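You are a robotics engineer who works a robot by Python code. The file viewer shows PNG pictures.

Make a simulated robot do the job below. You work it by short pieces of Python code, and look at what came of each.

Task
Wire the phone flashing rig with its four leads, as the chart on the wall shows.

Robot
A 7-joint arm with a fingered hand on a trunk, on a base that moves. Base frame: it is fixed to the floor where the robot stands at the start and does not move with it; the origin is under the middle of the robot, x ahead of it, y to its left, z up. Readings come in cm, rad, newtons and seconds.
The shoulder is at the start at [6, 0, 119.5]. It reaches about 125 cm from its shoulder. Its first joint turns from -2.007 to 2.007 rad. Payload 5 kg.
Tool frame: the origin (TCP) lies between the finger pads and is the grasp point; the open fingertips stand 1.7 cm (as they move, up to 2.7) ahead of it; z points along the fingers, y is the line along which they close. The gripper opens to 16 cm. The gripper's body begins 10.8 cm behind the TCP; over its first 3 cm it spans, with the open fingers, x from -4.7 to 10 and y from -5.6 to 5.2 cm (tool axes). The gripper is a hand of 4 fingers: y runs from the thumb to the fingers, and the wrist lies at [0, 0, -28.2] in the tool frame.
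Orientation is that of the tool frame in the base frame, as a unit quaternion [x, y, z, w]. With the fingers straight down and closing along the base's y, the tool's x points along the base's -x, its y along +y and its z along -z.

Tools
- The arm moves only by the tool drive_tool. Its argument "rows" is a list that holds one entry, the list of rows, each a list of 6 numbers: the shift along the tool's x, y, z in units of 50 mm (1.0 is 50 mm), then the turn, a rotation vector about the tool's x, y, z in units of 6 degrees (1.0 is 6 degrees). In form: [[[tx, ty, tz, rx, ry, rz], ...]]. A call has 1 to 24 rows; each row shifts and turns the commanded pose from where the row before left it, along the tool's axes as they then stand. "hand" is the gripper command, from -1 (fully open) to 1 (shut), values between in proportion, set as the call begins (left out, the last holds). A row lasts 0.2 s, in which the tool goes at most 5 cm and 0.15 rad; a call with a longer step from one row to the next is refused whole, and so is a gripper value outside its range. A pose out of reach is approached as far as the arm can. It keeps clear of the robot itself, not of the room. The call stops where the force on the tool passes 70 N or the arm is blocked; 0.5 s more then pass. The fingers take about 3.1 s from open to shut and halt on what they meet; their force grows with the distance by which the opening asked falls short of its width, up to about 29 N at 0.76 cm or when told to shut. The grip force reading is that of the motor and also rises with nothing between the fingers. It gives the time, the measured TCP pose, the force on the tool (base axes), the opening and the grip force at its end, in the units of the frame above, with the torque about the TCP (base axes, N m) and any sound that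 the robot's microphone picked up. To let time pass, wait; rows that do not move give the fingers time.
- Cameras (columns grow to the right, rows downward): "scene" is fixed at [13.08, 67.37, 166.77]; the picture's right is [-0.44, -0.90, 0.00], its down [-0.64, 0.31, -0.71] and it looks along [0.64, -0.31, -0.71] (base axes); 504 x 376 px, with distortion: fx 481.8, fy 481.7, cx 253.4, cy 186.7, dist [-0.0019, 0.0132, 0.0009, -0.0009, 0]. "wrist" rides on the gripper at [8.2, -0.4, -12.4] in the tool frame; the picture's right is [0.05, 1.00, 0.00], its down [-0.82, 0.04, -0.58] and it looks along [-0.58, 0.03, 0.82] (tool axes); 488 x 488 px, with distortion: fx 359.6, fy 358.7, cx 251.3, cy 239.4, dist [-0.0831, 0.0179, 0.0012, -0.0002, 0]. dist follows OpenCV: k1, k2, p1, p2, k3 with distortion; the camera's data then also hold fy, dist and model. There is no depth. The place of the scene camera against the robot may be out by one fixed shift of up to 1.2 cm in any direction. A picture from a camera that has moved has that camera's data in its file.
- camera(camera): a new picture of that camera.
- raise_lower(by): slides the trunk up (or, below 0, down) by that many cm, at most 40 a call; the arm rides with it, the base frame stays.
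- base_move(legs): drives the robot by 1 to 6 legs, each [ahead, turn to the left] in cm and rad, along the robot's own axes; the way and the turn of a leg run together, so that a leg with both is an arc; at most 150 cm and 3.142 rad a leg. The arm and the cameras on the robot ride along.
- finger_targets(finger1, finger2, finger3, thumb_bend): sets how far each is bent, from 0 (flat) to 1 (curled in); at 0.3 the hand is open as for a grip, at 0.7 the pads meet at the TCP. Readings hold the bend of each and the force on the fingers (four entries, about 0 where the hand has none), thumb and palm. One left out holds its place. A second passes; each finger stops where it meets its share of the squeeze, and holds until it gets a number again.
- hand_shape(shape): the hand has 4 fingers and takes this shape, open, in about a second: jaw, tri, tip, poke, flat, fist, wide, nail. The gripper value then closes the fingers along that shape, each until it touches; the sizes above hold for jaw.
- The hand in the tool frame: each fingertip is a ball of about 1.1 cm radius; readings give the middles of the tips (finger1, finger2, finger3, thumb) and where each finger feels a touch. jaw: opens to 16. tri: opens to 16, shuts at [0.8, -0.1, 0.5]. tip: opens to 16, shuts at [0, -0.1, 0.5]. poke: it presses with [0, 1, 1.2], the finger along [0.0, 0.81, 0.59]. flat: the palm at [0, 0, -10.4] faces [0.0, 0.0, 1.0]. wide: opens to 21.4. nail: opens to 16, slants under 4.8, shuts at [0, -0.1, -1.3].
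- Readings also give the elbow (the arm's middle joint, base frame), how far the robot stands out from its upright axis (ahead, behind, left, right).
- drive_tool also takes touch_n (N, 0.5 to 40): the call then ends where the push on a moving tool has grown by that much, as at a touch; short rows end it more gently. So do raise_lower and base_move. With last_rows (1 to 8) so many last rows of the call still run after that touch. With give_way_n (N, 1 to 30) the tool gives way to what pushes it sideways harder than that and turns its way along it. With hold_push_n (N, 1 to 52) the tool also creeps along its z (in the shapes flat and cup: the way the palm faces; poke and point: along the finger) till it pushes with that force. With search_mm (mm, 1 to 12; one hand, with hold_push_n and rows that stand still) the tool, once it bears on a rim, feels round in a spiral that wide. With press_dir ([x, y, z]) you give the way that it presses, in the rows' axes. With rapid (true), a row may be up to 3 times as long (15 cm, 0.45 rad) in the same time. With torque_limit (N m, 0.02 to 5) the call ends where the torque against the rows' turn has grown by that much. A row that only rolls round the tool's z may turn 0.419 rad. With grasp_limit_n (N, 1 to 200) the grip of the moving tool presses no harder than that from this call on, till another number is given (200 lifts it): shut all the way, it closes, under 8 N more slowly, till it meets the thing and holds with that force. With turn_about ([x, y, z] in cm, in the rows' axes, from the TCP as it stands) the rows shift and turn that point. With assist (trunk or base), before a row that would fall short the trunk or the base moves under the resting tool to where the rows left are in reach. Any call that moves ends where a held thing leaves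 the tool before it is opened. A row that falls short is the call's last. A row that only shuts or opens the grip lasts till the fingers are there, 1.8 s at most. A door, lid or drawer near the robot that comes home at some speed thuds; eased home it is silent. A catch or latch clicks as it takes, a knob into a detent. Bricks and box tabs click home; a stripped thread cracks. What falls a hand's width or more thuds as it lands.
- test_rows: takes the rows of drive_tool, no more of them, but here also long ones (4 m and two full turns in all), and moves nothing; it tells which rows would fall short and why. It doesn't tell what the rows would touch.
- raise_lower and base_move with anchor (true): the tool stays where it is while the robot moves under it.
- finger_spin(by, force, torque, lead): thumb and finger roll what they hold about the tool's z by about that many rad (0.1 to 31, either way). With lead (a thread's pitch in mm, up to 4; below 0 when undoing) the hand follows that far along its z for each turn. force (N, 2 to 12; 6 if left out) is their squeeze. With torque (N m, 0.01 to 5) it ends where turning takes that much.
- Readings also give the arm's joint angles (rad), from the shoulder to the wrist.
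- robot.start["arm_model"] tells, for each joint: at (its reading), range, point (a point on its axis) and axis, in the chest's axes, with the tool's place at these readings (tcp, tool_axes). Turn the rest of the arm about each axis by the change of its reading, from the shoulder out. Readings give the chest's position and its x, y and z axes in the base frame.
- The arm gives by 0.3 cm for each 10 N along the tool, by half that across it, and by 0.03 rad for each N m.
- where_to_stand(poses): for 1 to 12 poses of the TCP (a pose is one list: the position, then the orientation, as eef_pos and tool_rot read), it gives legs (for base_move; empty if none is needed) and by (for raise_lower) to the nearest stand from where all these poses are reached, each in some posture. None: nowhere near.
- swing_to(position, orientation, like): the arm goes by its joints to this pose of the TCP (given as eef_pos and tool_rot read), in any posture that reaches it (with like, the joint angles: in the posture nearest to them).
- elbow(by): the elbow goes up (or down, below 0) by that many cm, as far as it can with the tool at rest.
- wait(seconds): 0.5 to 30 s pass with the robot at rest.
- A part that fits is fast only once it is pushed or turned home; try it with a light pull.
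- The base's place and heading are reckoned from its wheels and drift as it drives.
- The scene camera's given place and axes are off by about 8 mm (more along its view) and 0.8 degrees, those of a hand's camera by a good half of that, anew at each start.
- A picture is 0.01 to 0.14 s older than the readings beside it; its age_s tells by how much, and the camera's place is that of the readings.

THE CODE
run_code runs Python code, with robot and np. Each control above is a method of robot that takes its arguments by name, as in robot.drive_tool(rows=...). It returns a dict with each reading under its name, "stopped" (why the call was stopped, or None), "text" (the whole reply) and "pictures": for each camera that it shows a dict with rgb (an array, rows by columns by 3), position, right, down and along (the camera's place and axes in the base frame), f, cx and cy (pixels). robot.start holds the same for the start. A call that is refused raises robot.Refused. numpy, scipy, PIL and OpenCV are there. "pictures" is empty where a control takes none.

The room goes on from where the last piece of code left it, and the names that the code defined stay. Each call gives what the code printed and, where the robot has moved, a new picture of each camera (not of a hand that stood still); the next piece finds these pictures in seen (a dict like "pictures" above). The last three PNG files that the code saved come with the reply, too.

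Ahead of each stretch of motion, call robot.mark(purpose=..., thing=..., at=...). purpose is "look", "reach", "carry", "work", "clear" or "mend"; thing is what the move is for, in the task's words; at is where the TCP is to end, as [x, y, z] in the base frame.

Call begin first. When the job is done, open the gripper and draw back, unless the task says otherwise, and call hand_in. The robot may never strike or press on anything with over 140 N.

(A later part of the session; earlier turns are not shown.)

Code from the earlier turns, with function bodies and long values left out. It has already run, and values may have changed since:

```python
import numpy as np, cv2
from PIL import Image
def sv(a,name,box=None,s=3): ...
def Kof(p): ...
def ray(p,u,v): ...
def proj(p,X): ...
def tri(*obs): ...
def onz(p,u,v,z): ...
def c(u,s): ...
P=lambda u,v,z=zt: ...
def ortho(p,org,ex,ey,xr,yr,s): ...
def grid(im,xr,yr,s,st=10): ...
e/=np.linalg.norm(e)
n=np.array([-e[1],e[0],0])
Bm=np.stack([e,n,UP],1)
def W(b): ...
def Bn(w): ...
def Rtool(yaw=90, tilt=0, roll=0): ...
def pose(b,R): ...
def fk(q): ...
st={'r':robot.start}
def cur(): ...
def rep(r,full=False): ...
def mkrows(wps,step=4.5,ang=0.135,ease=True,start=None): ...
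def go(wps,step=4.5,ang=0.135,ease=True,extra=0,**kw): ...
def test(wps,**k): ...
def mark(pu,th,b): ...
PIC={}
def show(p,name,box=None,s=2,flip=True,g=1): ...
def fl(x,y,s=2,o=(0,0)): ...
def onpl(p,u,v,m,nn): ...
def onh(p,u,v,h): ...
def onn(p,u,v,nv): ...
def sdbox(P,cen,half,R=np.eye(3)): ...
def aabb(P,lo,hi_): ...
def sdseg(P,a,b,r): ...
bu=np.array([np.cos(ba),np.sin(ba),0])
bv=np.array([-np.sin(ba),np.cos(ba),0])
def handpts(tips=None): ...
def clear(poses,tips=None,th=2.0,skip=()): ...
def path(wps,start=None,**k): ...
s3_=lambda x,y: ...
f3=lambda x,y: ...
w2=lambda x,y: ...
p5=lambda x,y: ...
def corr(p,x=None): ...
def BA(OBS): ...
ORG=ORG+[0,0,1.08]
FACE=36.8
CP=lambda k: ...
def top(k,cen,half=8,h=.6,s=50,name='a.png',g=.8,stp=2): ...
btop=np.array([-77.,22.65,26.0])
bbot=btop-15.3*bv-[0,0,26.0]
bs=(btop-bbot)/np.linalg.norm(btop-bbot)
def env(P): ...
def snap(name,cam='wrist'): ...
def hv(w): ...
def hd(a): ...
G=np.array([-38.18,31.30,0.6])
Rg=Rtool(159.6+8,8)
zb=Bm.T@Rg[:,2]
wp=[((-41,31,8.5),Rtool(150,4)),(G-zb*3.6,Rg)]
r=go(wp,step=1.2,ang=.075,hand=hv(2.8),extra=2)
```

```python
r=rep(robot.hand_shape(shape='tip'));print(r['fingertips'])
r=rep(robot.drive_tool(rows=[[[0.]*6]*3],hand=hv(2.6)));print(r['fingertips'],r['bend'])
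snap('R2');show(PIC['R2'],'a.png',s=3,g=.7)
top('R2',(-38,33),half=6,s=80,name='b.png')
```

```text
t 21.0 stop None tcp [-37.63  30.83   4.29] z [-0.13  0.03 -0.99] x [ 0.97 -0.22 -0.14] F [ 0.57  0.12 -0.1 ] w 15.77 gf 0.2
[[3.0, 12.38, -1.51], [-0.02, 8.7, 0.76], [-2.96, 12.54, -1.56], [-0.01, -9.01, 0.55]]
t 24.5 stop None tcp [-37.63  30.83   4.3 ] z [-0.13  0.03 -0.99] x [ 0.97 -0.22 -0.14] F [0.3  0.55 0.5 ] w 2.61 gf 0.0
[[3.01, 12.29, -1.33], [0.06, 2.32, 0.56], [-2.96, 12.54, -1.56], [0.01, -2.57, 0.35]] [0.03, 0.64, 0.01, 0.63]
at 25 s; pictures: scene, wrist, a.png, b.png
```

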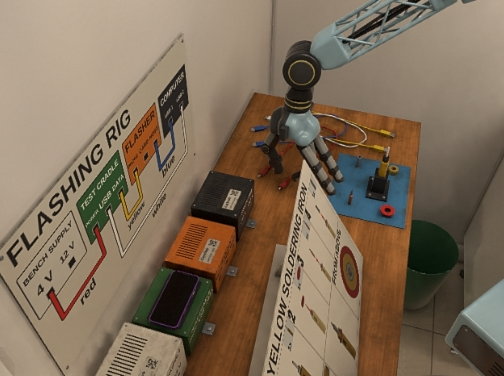

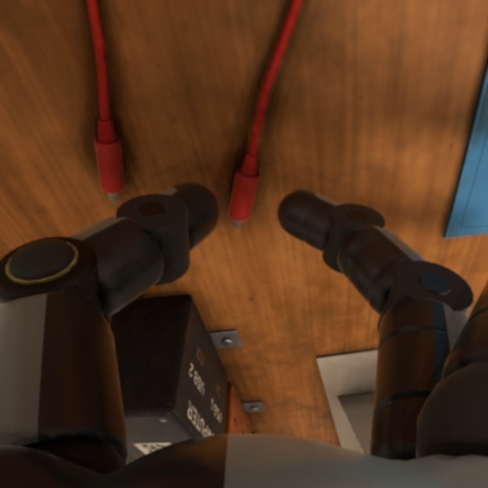

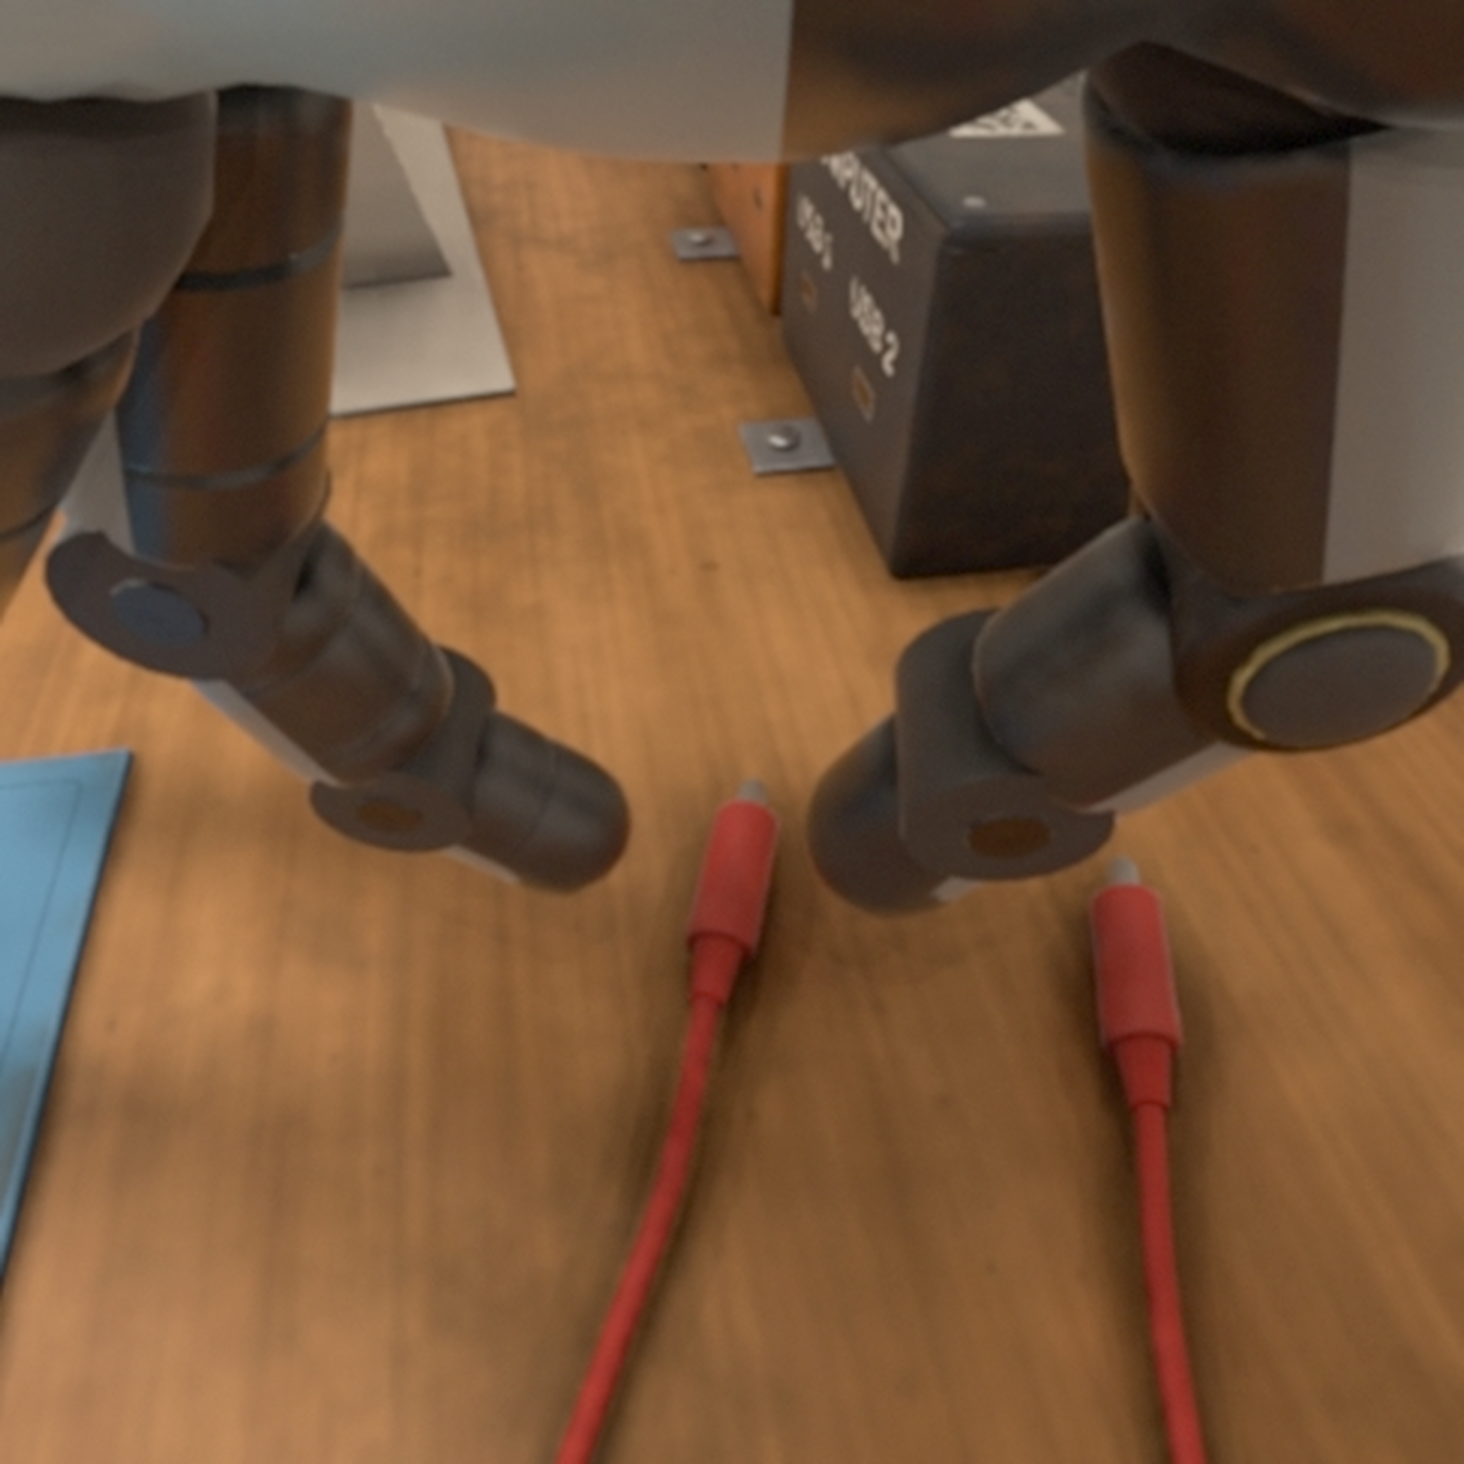

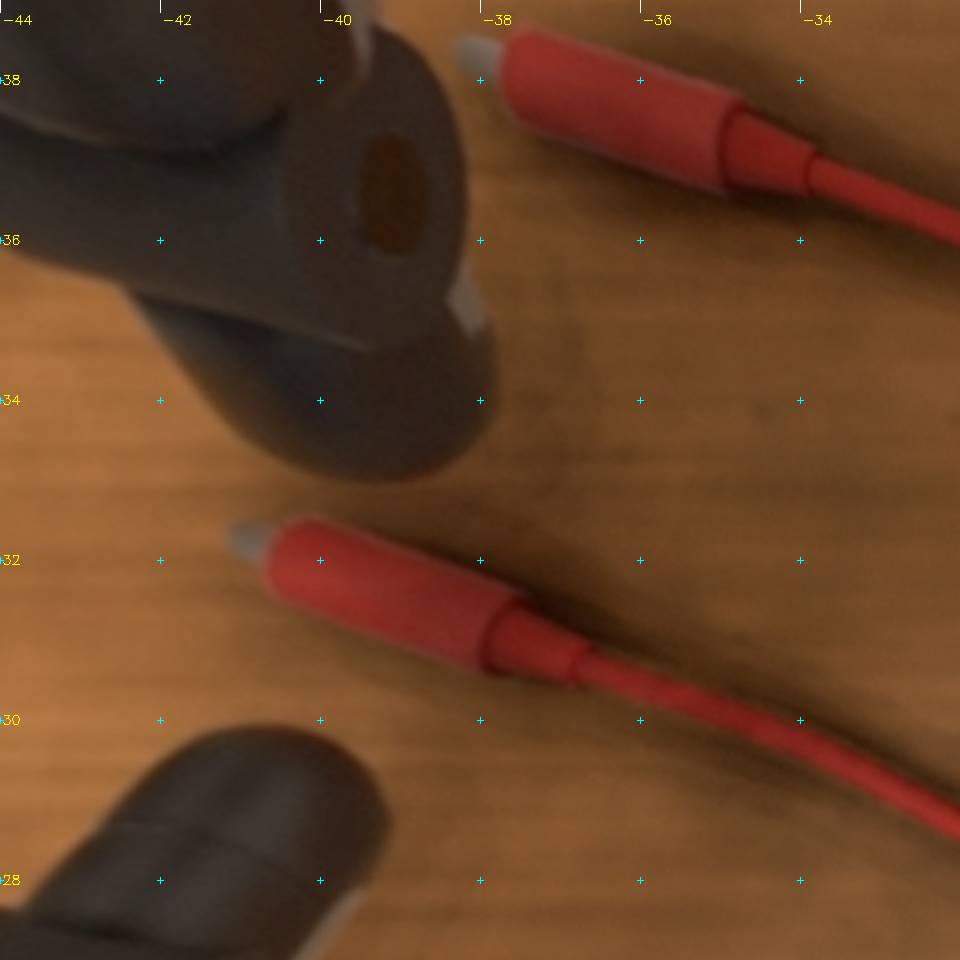

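```python
def tipdraw(k,name,s=4,box=(130,150,370,330),extra=()):
    p=CP(k);pp,R=PIC[k]['tcp'];a=(255*(p['rgb']/255.)**.7).astype(np.uint8)[::-1,::-1]
    im=np.array(Image.fromarray(np.ascontiguousarray(a)).crop(box).resize(((box[2]-box[0])*s,(box[3]-box[1])*s),Image.LANCZOS))
    def px(X): u=487-proj(p,X)[0];return tuple(int(round(x)) for x in (u-box[:2]+.5)*s-.5)
    for t,rad in zip(np.array(st['r']['fingertips'])[[1,3]],(1.1,1.3)):
        X=W(pp)+R@t;cv2.circle(im,px(X),int(rad/np.linalg.norm(X-p['position'])*p['f']*s),(0,255,0),1)
    for b in extra: cv2.drawMarker(im,px(W(b)),(0,255,255),0,12,1)
    Image.fromarray(im).save(name)
tipdraw('R2','a.png',s=5)
G=np.array([-38.3,31.32,0.6])
tgt=G*[1,1,0]+[0,0,1.1]-zb*.5
r=go([(tgt+[0,0,.6],Rg)],step=1.2,ease=False)
r=go([(tgt-[0,0,.5],Rg)],step=.2,ease=False,touch_n=3);print(r['finger forces'],r.get('touch'))
snap('R3');tipdraw('R3','b.png',s=5)
```

```text
t 25.4 stop None tcp [-38.11  31.39   2.21] z [-0.13  0.03 -0.99] x [ 0.97 -0.22 -0.14] F [-0.52 -0.62  0.9 ] w 2.66 gf 0.1
t 26.5 stop stopped in row 3: the force on the tool changed by as much as was asked; the commanded pose now lies on the row's line, as far along as the tool got tcp [-38.16  31.34   2.11] z [-0.13  0.03 -0.99] x [ 0.97 -0.22 -0.14] F [-0.13  0.29  1.4 ] w 2.57 gf 0.0
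[0.0, 0.0, 0.1, 0.1, 1.9, 0.0] [None, None, None, [0.8, -2.79, 1.94]]
at 26 s; pictures: scene, wrist, a.png, b.png
```

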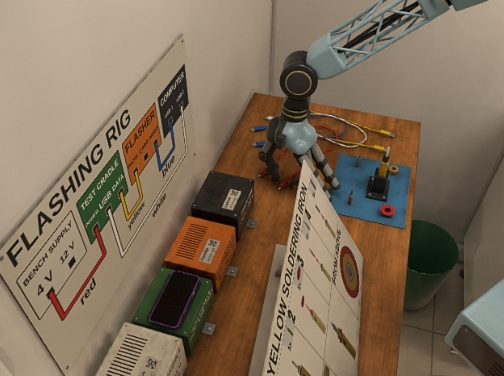

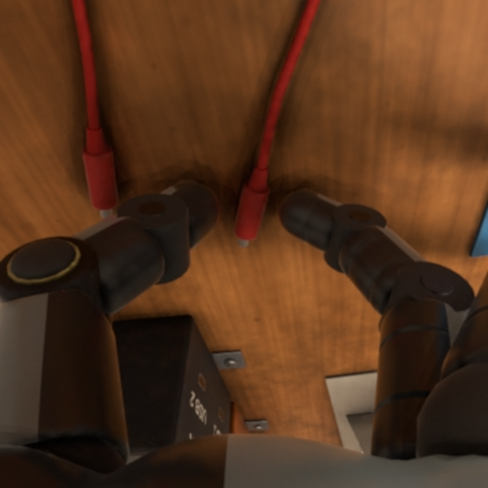

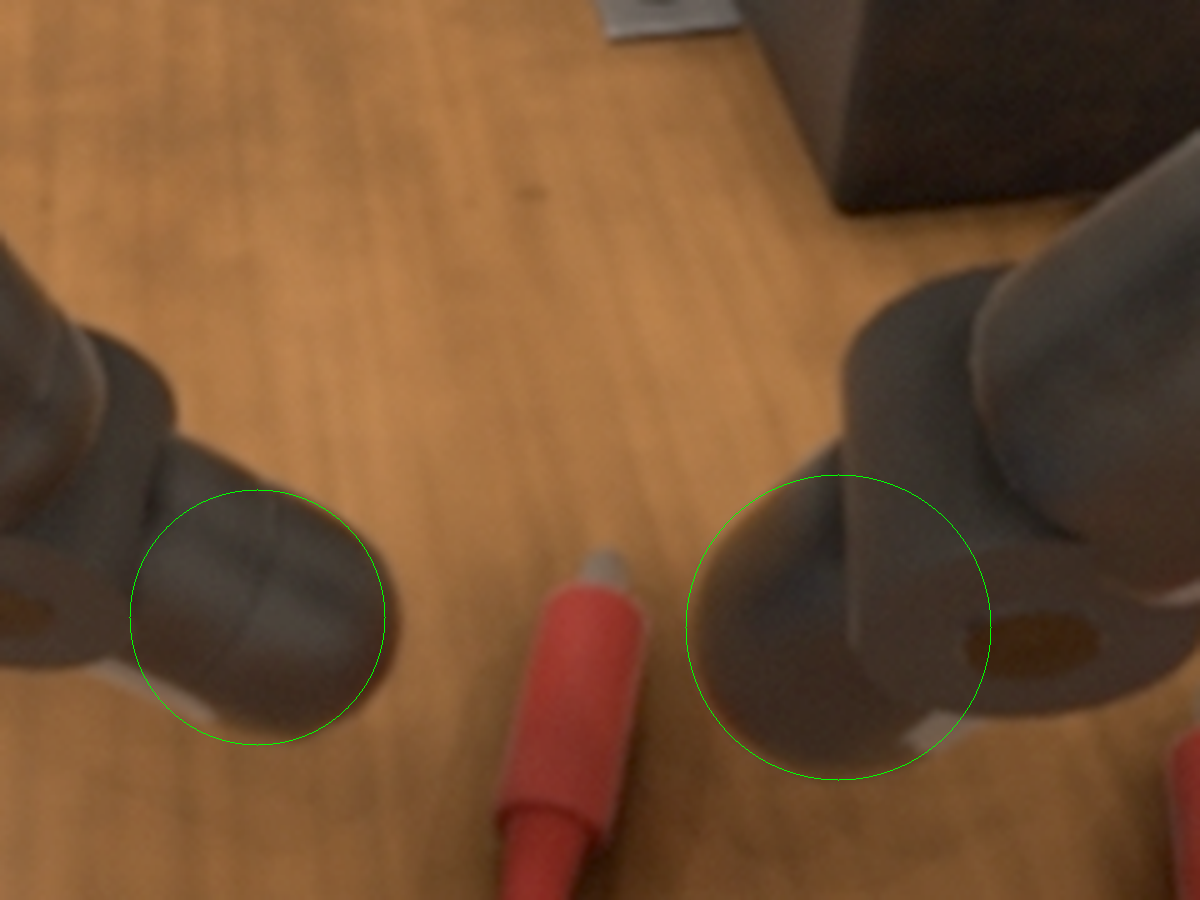

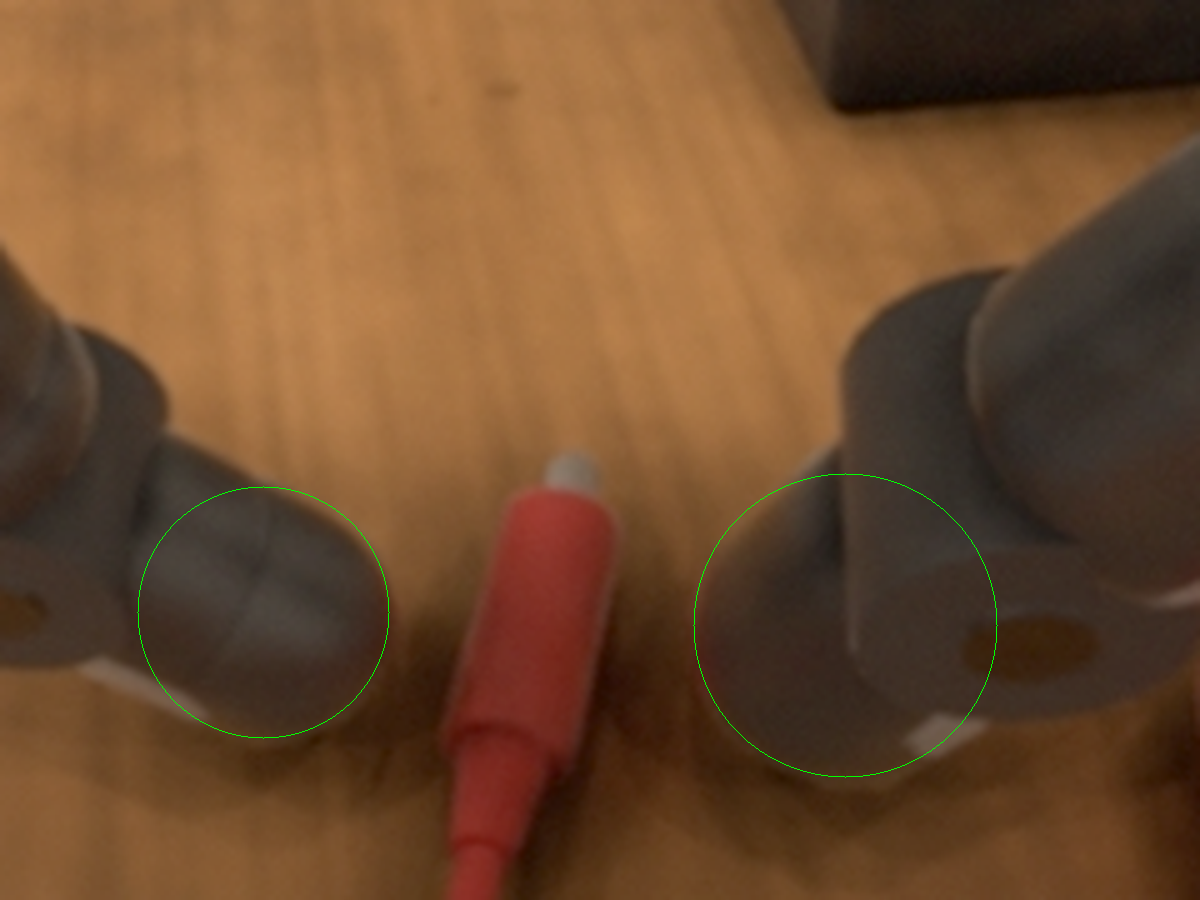

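```python
def fr(r): print('tips',r['fingertips'][1],r['fingertips'][3],'bend',r['bend'],'ff',r['finger forces'],'touch',r.get('touch'),'T',np.array(r['torque'])@Bm)
r=rep(robot.drive_tool(rows=[[[0.]*6]*5],hand=1,grasp_limit_n=12,hold_push_n=4));fr(r)
snap('R4');tipdraw('R4','a.png',s=5)
```

```text
t 29.3 stop None tcp [-38.13  31.47   2.1 ] z [-0.13  0.03 -0.99] x [ 0.97 -0.21 -0.13] F [ 0.19 -0.5   3.7 ] w 0.45 gf 5.4
tips [0.0, 1.17, 0.62] [0.06, -1.32, 0.45] bend [0.13, 0.69, 0.13, 0.69] ff [0.0, 4.8, 0.1, 0.0, 4.5, 0.1] touch [None, [0.24, 0.52, 1.0], None, [0.17, -0.68, 1.12]] T [-0.01 -0.01  0.  ]
at 29 s; pictures: scene, wrist, a.png
```

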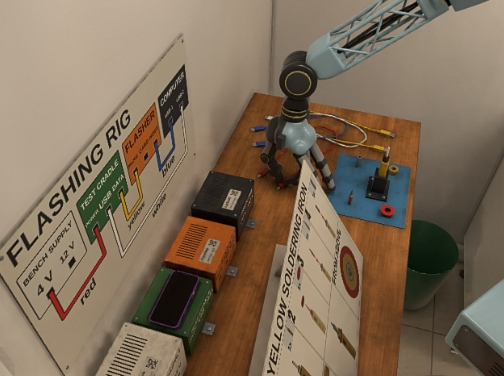

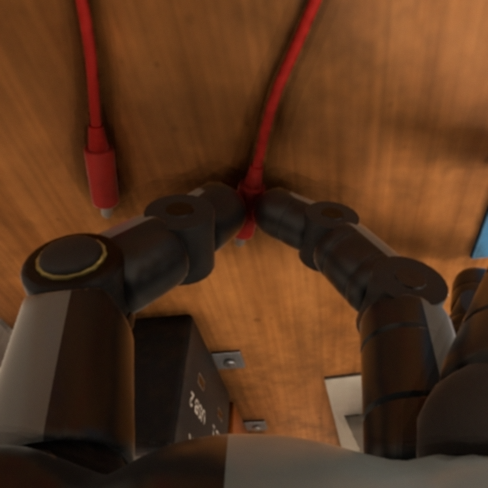

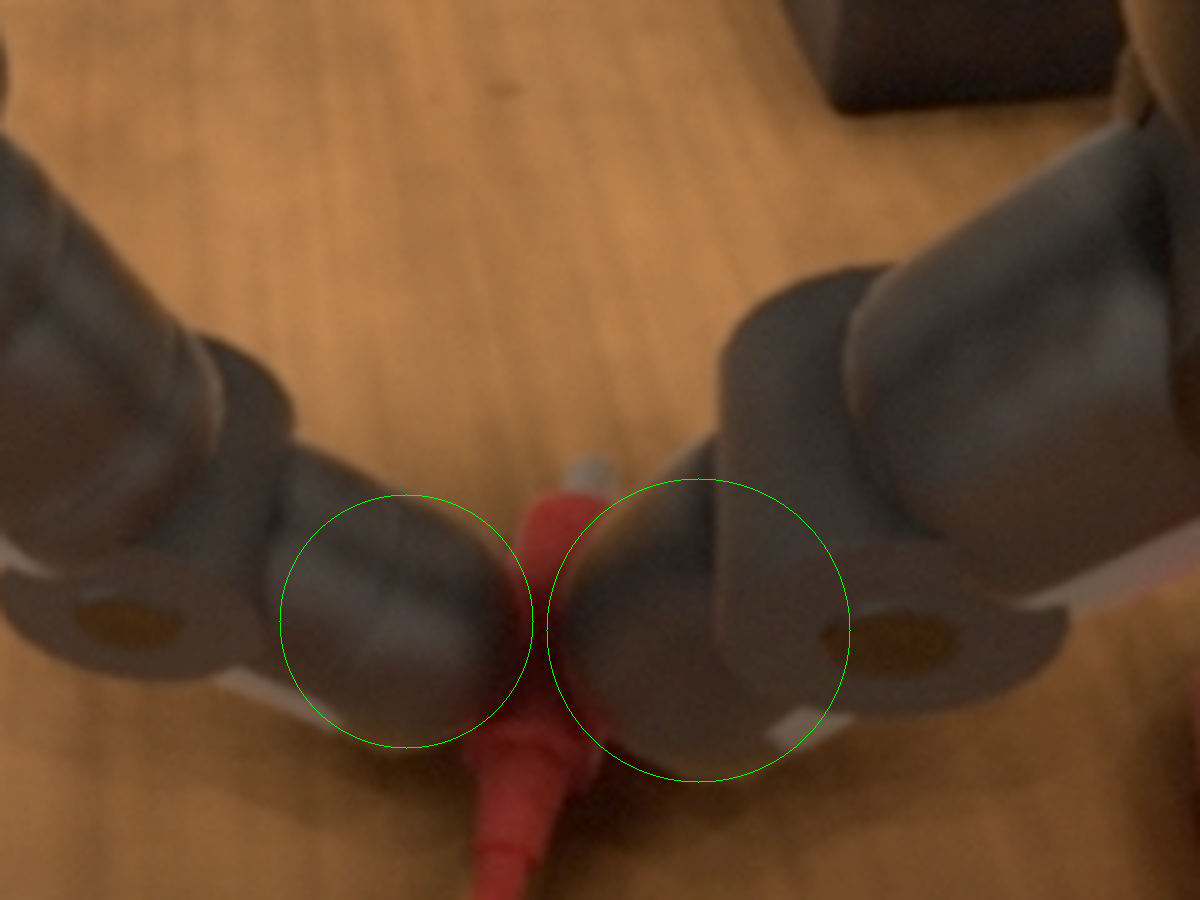

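```python
p,R=cur()
mark('carry','red lead',p+[0,0,1.2])
r=go([(p+[0,0,1.2],R)],step=.4,ease=False,extra=2);fr(r)
snap('R5');tipdraw('R5','a.png',s=5)
```

```text
t 30.5 stop stopped in row 4: the held thing left the tool; the commanded pose is now the measured one tcp [-38.18  31.59   2.93] z [-0.13  0.03 -0.99] x [ 0.97 -0.21 -0.14] F [-0.83  0.6  -0.2 ] w 0.02 gf 11.9
tips [-0.02, 0.84, 0.69] [-0.01, -1.09, 0.38] bend [0.02, 0.71, 0.02, 0.7] ff [0.0, 0.0, 0.1, 0.0, 0.1, 0.1] touch None T [-0.   -0.01 -0.02]
at 31 s; pictures: scene, wrist, a.png
```

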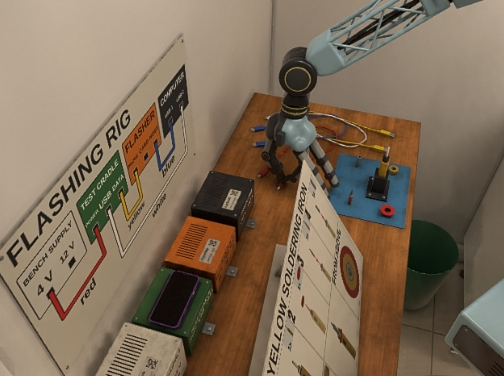

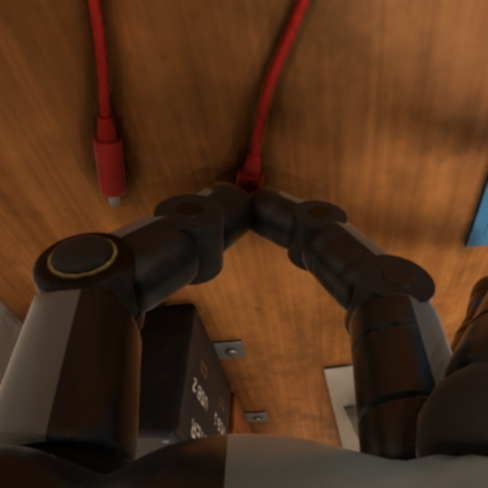

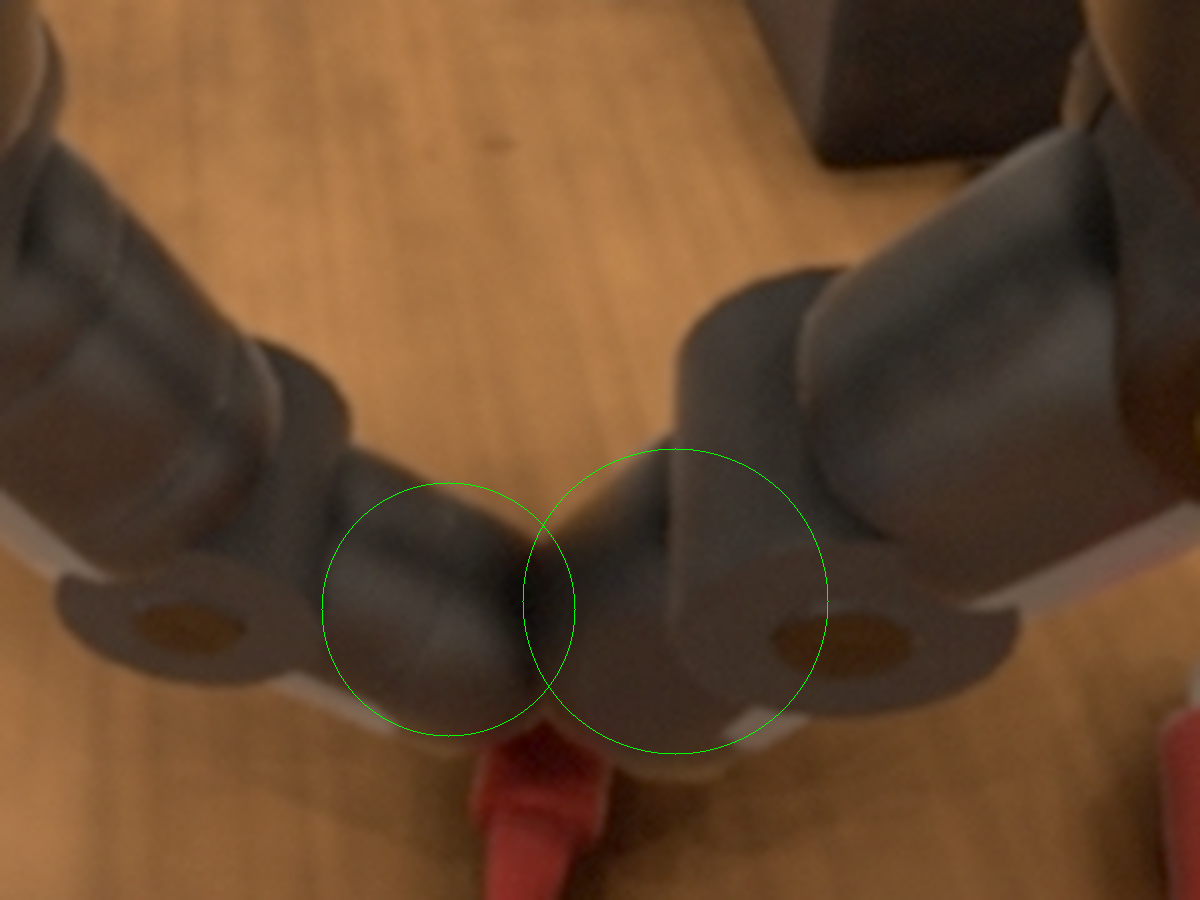

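```python
ORG=ORG+[0,0,.05]
p,R=cur()
mark('mend','red lead',G)
Rg=Rtool(159.6+8,8,2.5)
r=go([(p+[0,0,2.0],Rg)],step=1.2,ease=False)
r=rep(robot.hand_shape(shape='nail'))
r=rep(robot.drive_tool(rows=[[[0.]*6]*2],hand=hv(2.5)));fr(r)
snap('R6');top('R6',(-38,33),half=6,s=80,name='b.png')
```

```text
t 31.6 stop None tcp [-38.17  31.47   4.91] z [-0.15 -0.01 -0.99] x [ 0.97 -0.22 -0.14] F [ 0.13 -0.29  0.7 ] w 0.02 gf 11.2
t 32.5 stop None tcp [-38.18  31.48   4.89] z [-0.15 -0.02 -0.99] x [ 0.97 -0.21 -0.14] F [ 0.85 -0.03  0.2 ] w 15.99 gf 0.0
t 36.0 stop None tcp [-38.18  31.48   4.88] z [-0.15 -0.02 -0.99] x [ 0.97 -0.21 -0.14] F [-0.34  0.37  0.3 ] w 2.51 gf 0.1
tips [-0.01, 2.23, -1.19] [0.01, -2.62, -1.41] bend [0.02, 0.69, 0.02, 0.54] ff [0.0, 0.0, 0.1, 0.1, 0.0, 0.0] touch None T [-0.01 -0.02 -0.04]
at 36 s; pictures: scene, wrist, b.png
```

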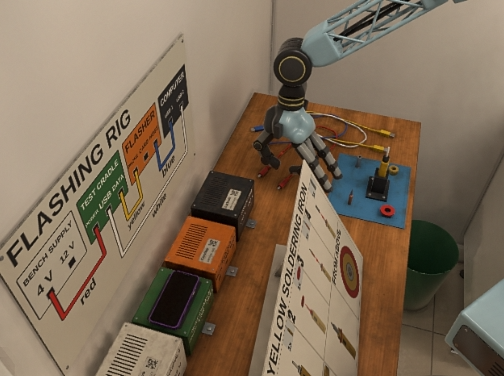

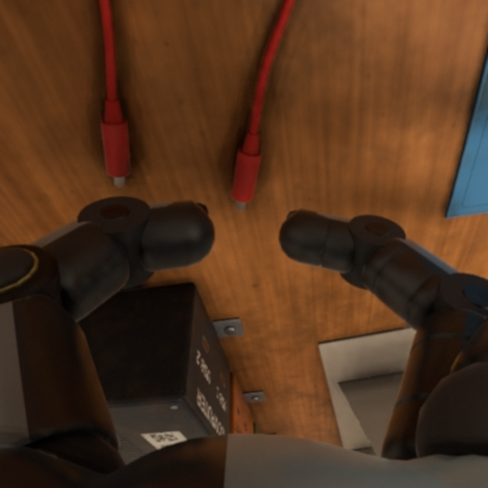

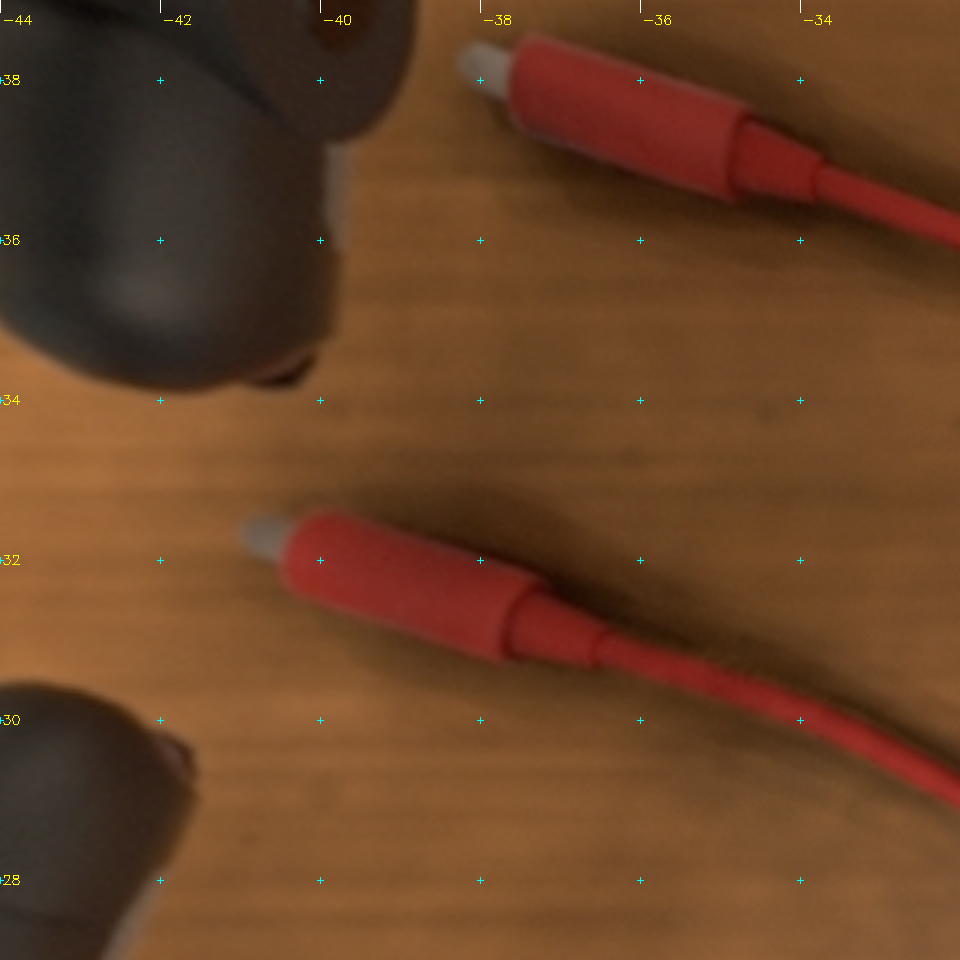

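```python
G=np.array([-38.2,31.5,0.6]);Rg=Rtool(161+8,8,2.5);Rb=Bm.T@Rg
tgt=G*[1,1,0]+[0,0,1.3]-Rb@[0,-.1,-1.3];print(tgt)
r=go([(tgt+[0,0,.8],Rg)],step=1.5,ease=True)
r=go([(tgt-[0,0,.5],Rg)],step=.25,ease=False,touch_n=2.5);fr(r)
snap('R7');tipdraw('R7','b.png',s=5)
```

```text
[-38.41  31.38   0.02]
t 37.3 stop None tcp [-38.36  31.36   0.81] z [-0.14 -0.02 -0.99] x [ 0.97 -0.2  -0.14] F [ 0.5   0.05 -0.9 ] w 2.54 gf 0.0
t 38.8 stop stopped in row 5: the force on the tool changed by as much as was asked; the commanded pose now lies on the row's line, as far along as the tool got tcp [-38.45  31.5    0.  ] z [-0.14 -0.02 -0.99] x [ 0.97 -0.2  -0.14] F [0.46 0.83 1.  ] w 2.53 gf 0.0
tips [-0.01, 2.23, -1.19] [-0.04, -2.48, -1.38] bend [0.02, 0.69, 0.02, 0.54] ff [0.1, 0.0, 0.1, 0.1, 1.9, 0.1] touch [None, None, None, [0.69, -1.89, -0.14]] T [ 0.02 -0.02  0.01]
at 39 s; pictures: scene, wrist, b.png
```

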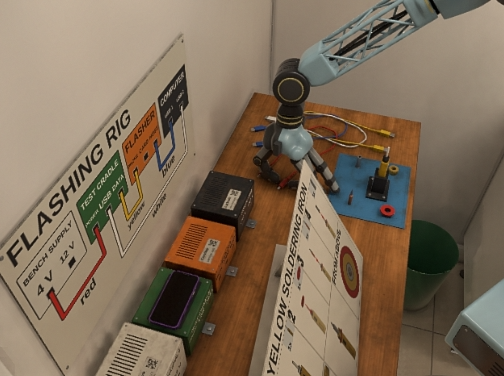

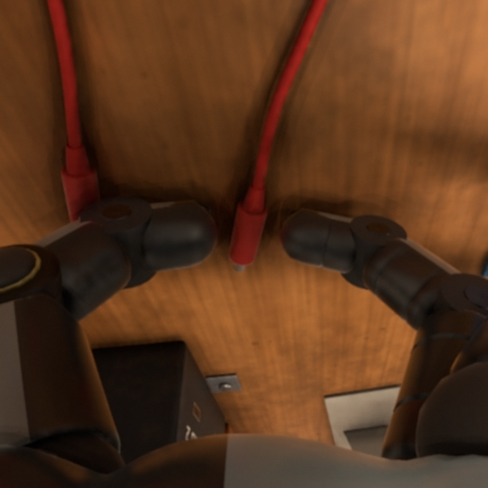

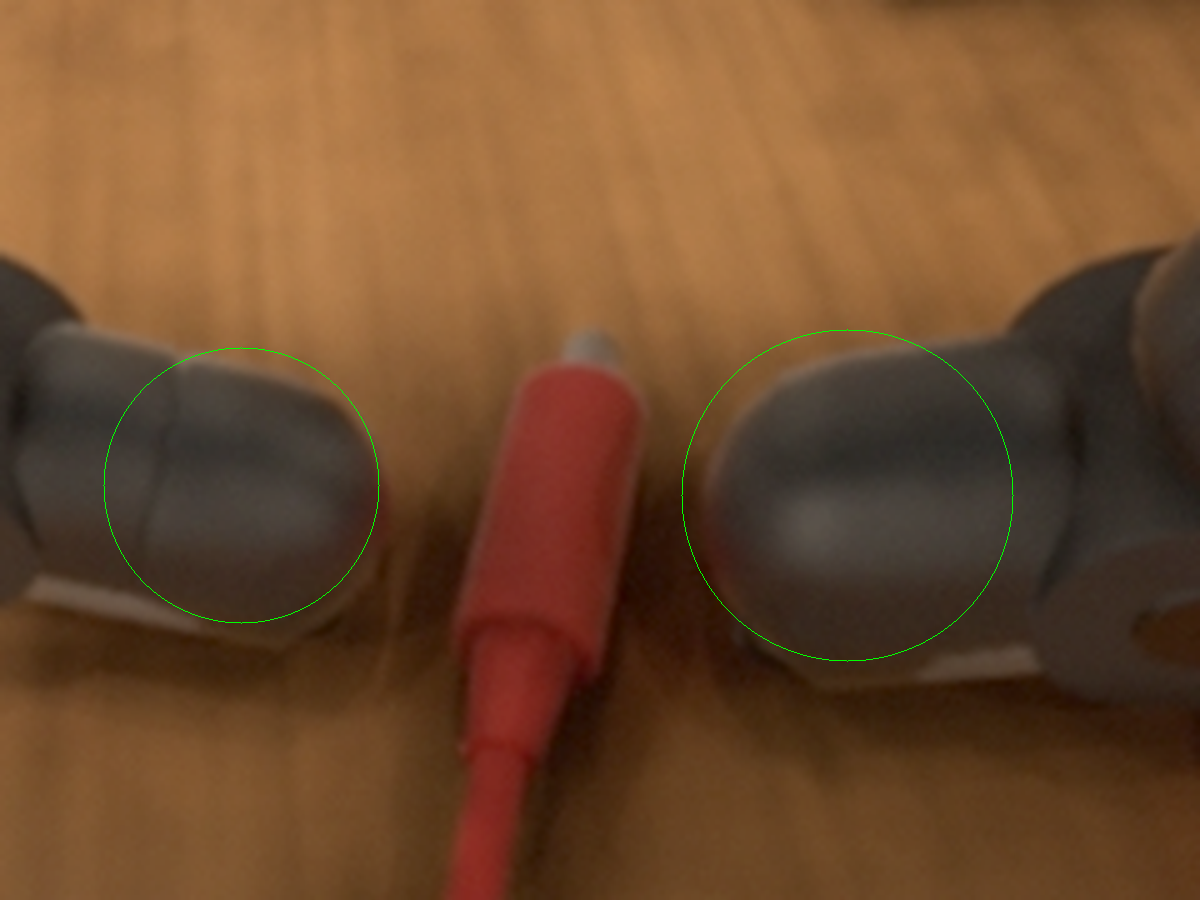

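```python
r=rep(robot.drive_tool(rows=[[[0.]*6]*5],hand=1,grasp_limit_n=8,hold_push_n=3));fr(r);print(r['fingertips'])
snap('R8');tipdraw('R8','a.png',s=5)
p,R=cur()
mark('carry','red lead',p+[0,0,2])
r=go([(p+[0,0,2],R)],step=.7,ease=False,extra=1);fr(r);print(r['fingertips'])
snap('R9');tipdraw('R9','b.png',s=5)
```

```text
t 41.0 stop None tcp [-38.42  31.26   0.03] z [-0.15 -0.02 -0.99] x [ 0.97 -0.2  -0.14] F [-0.85 -1.88  3.2 ] w 0.52 gf 5.3
tips [0.06, 1.19, -1.22] [-0.01, -1.79, -1.33] bend [0.07, 0.74, 0.16, 0.58] ff [3.1, 3.3, 0.0, 0.1, 4.2, 0.0] touch [[3.25, 11.78, -0.16], [0.07, 0.4, -0.84], None, [0.01, -0.75, -0.74]] T [-0.32 -0.02 -0.12]
[[2.99, 11.89, -1.02], [0.06, 1.19, -1.22], [-3.02, 10.93, -0.34], [-0.01, -1.79, -1.33]]
t 42.0 stop None tcp [-38.34  31.48   1.88] z [-0.15 -0.01 -0.99] x [ 0.97 -0.19 -0.14] F [-0.06  0.21  0.5 ] w 0.35 gf 4.7
tips [0.0, 1.14, -1.07] [0.02, -1.74, -1.37] bend [0.17, 0.74, 0.16, 0.59] ff [0.0, 4.0, 0.0, 0.0, 3.7, 0.0] touch [None, [0.09, 0.28, -0.76], None, [0.0, -0.78, -0.79]] T [-0.04 -0.02  0.02]
[[3.0, 10.88, -0.21], [0.0, 1.14, -1.07], [-2.96, 10.86, -0.19], [0.02, -1.74, -1.37]]
at 42 s; pictures: scene, wrist, a.png, b.png
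```

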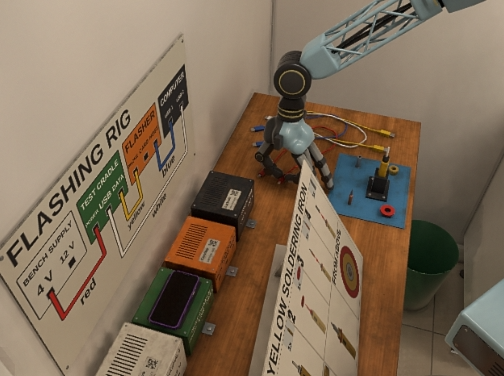

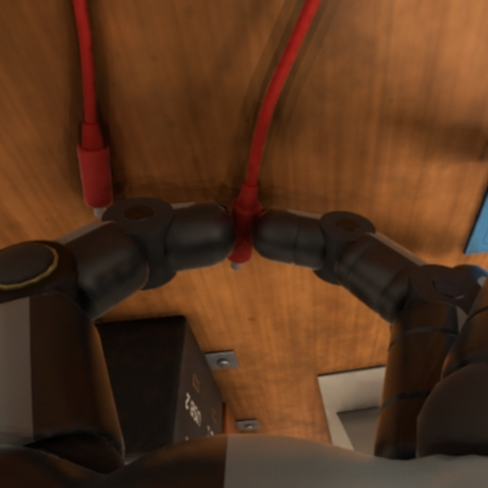

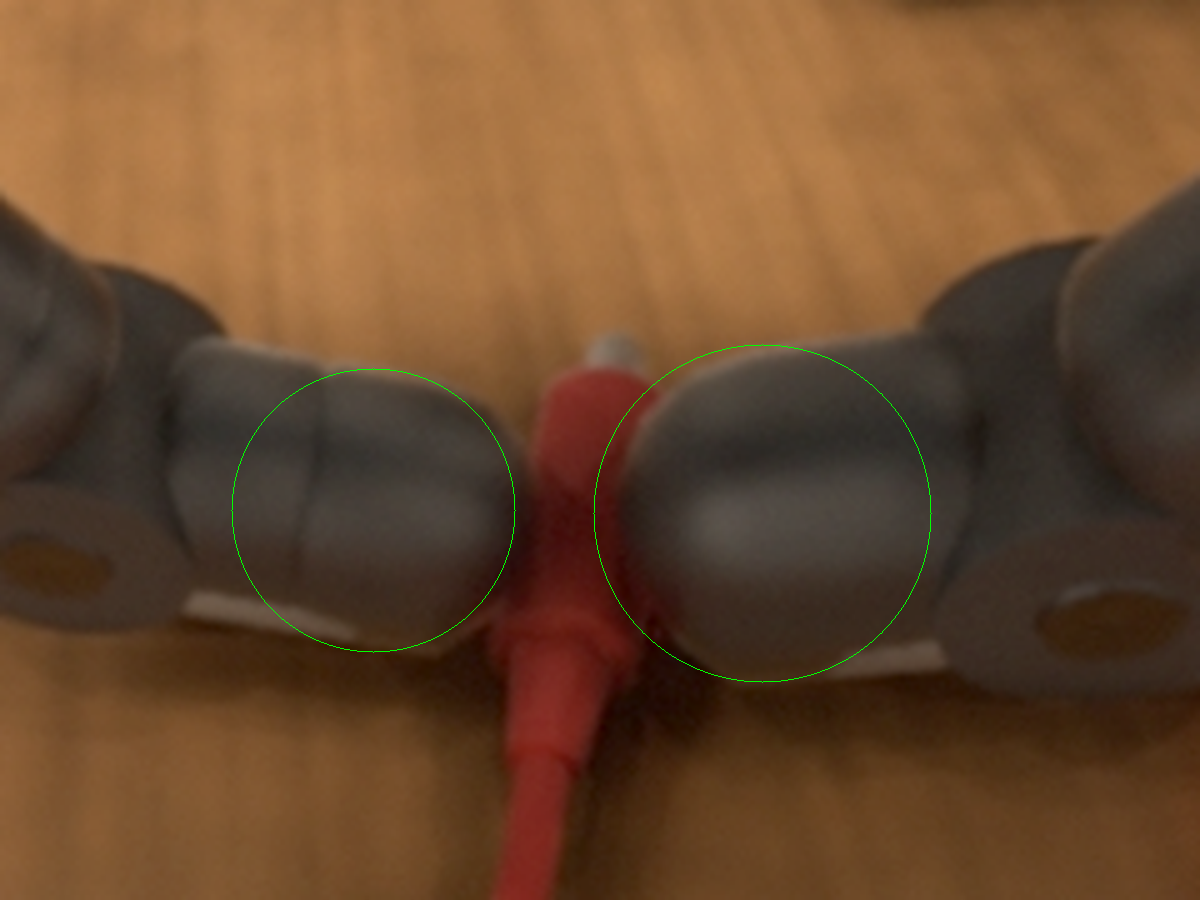

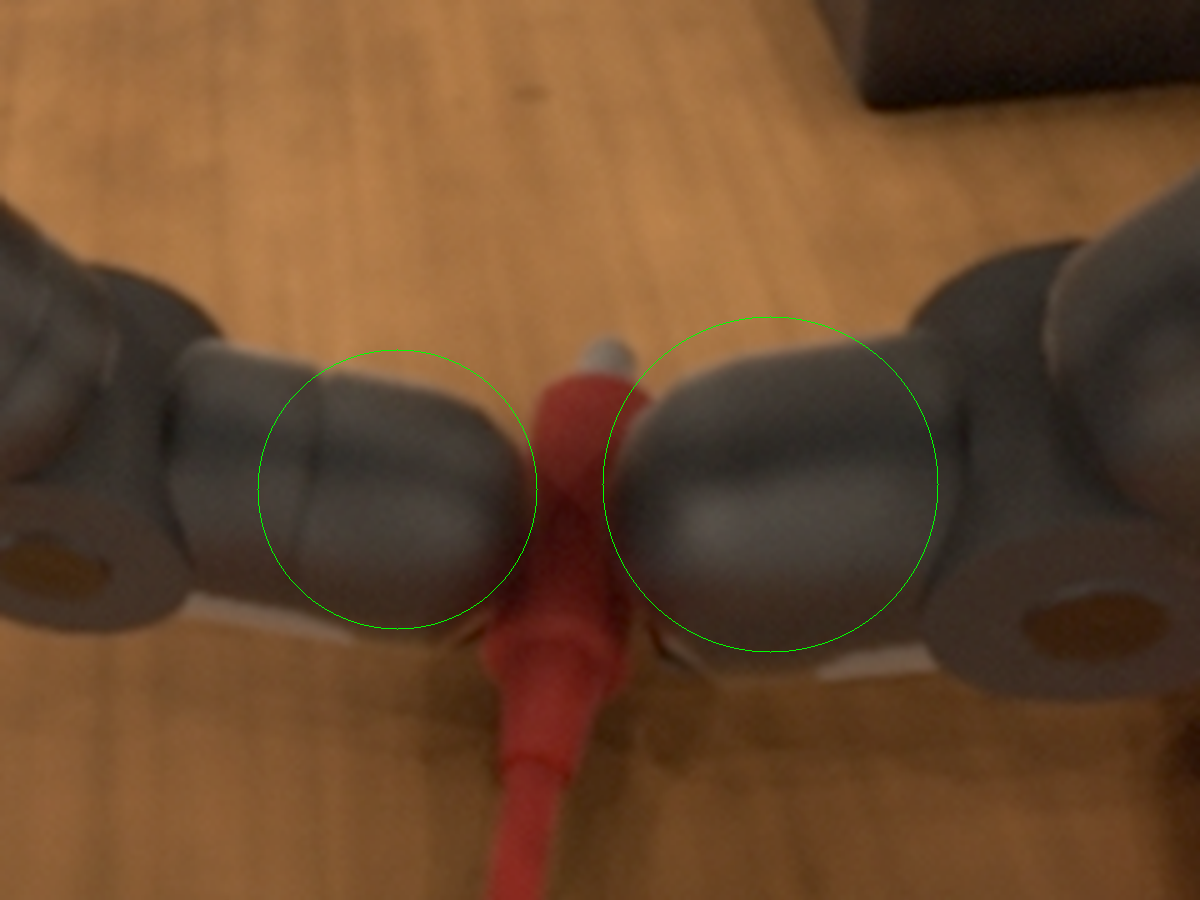

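```python
r=rep(robot.drive_tool(rows=[[[0.]*6]*4],hand=1,grasp_limit_n=20));fr(r);print(r['fingertips']);print(r['text'])
snap('R10');tipdraw('R10','b.png',s=5)
```

```text
t 42.8 stop None tcp [-38.33  31.46   1.88] z [-0.15 -0.01 -0.99] x [ 0.97 -0.19 -0.14] F [0.37 0.48 0.6 ] w 0.42 gf 5.6
tips [0.0, 1.14, -1.07] [0.02, -1.74, -1.37] bend [0.11, 0.74, 0.11, 0.59] ff [0.0, 4.0, 0.1, 0.0, 4.0, 0.0] touch [None, [0.1, 0.26, -0.75], None, [-0.16, -0.66, -0.81]] T [-0.01 -0.01  0.01]
[[2.99, 11.45, -0.73], [0.0, 1.14, -1.07], [-3.05, 11.52, -0.77], [0.02, -1.74, -1.37]]
t: 42.8
eef_pos: [87.9, 21.64, 81.81]
tool_rot: [0.89, -0.451, -0.073, -0.014]
contact_force: [0.6, 0.1, 0.6]
mean force: [-0.07, -0.4, 0.03]
torque: [-0.02, 0.0, 0.01]
grip_width: 0.42
finger_force: 5.6
shape: nail
bend: [0.11, 0.74, 0.11, 0.59]
finger forces: [0.0, 4.0, 0.1, 0.0, 4.0, 0.0]
fingertips: [[2.99, 11.45, -0.73], [0.0, 1.14, -1.07], [-3.05, 11.52, -0.77], [0.02, -1.74, -1.37]]
touch: [-, [0.1, 0.26, -0.75], -, [-0.16, -0.66, -0.81]]
joint angles: [0.522, 1.166, 0.904, 1.707, -0.976, 0.892, -2.834]
elbow: [69.36, -11.45, 136.48]
joints allow a turn about the tool's z of: [6.283, -0.349]
trunk travel left (down, up): [-55.1, 43.9]
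robot x, y, heading: [18.38, 1.3, 0.157]
stands out: [81.6, 31.0, 35.0, 35.0]
chest position: [18.34, 1.37, 119.6]
chest axes: [[0.9882, 0.1528, -0.0001], [-0.1528, 0.9882, 0.0], [0.0001, 0.0, 1.0]]
at 43 s; pictures: scene, wrist, b.png
```

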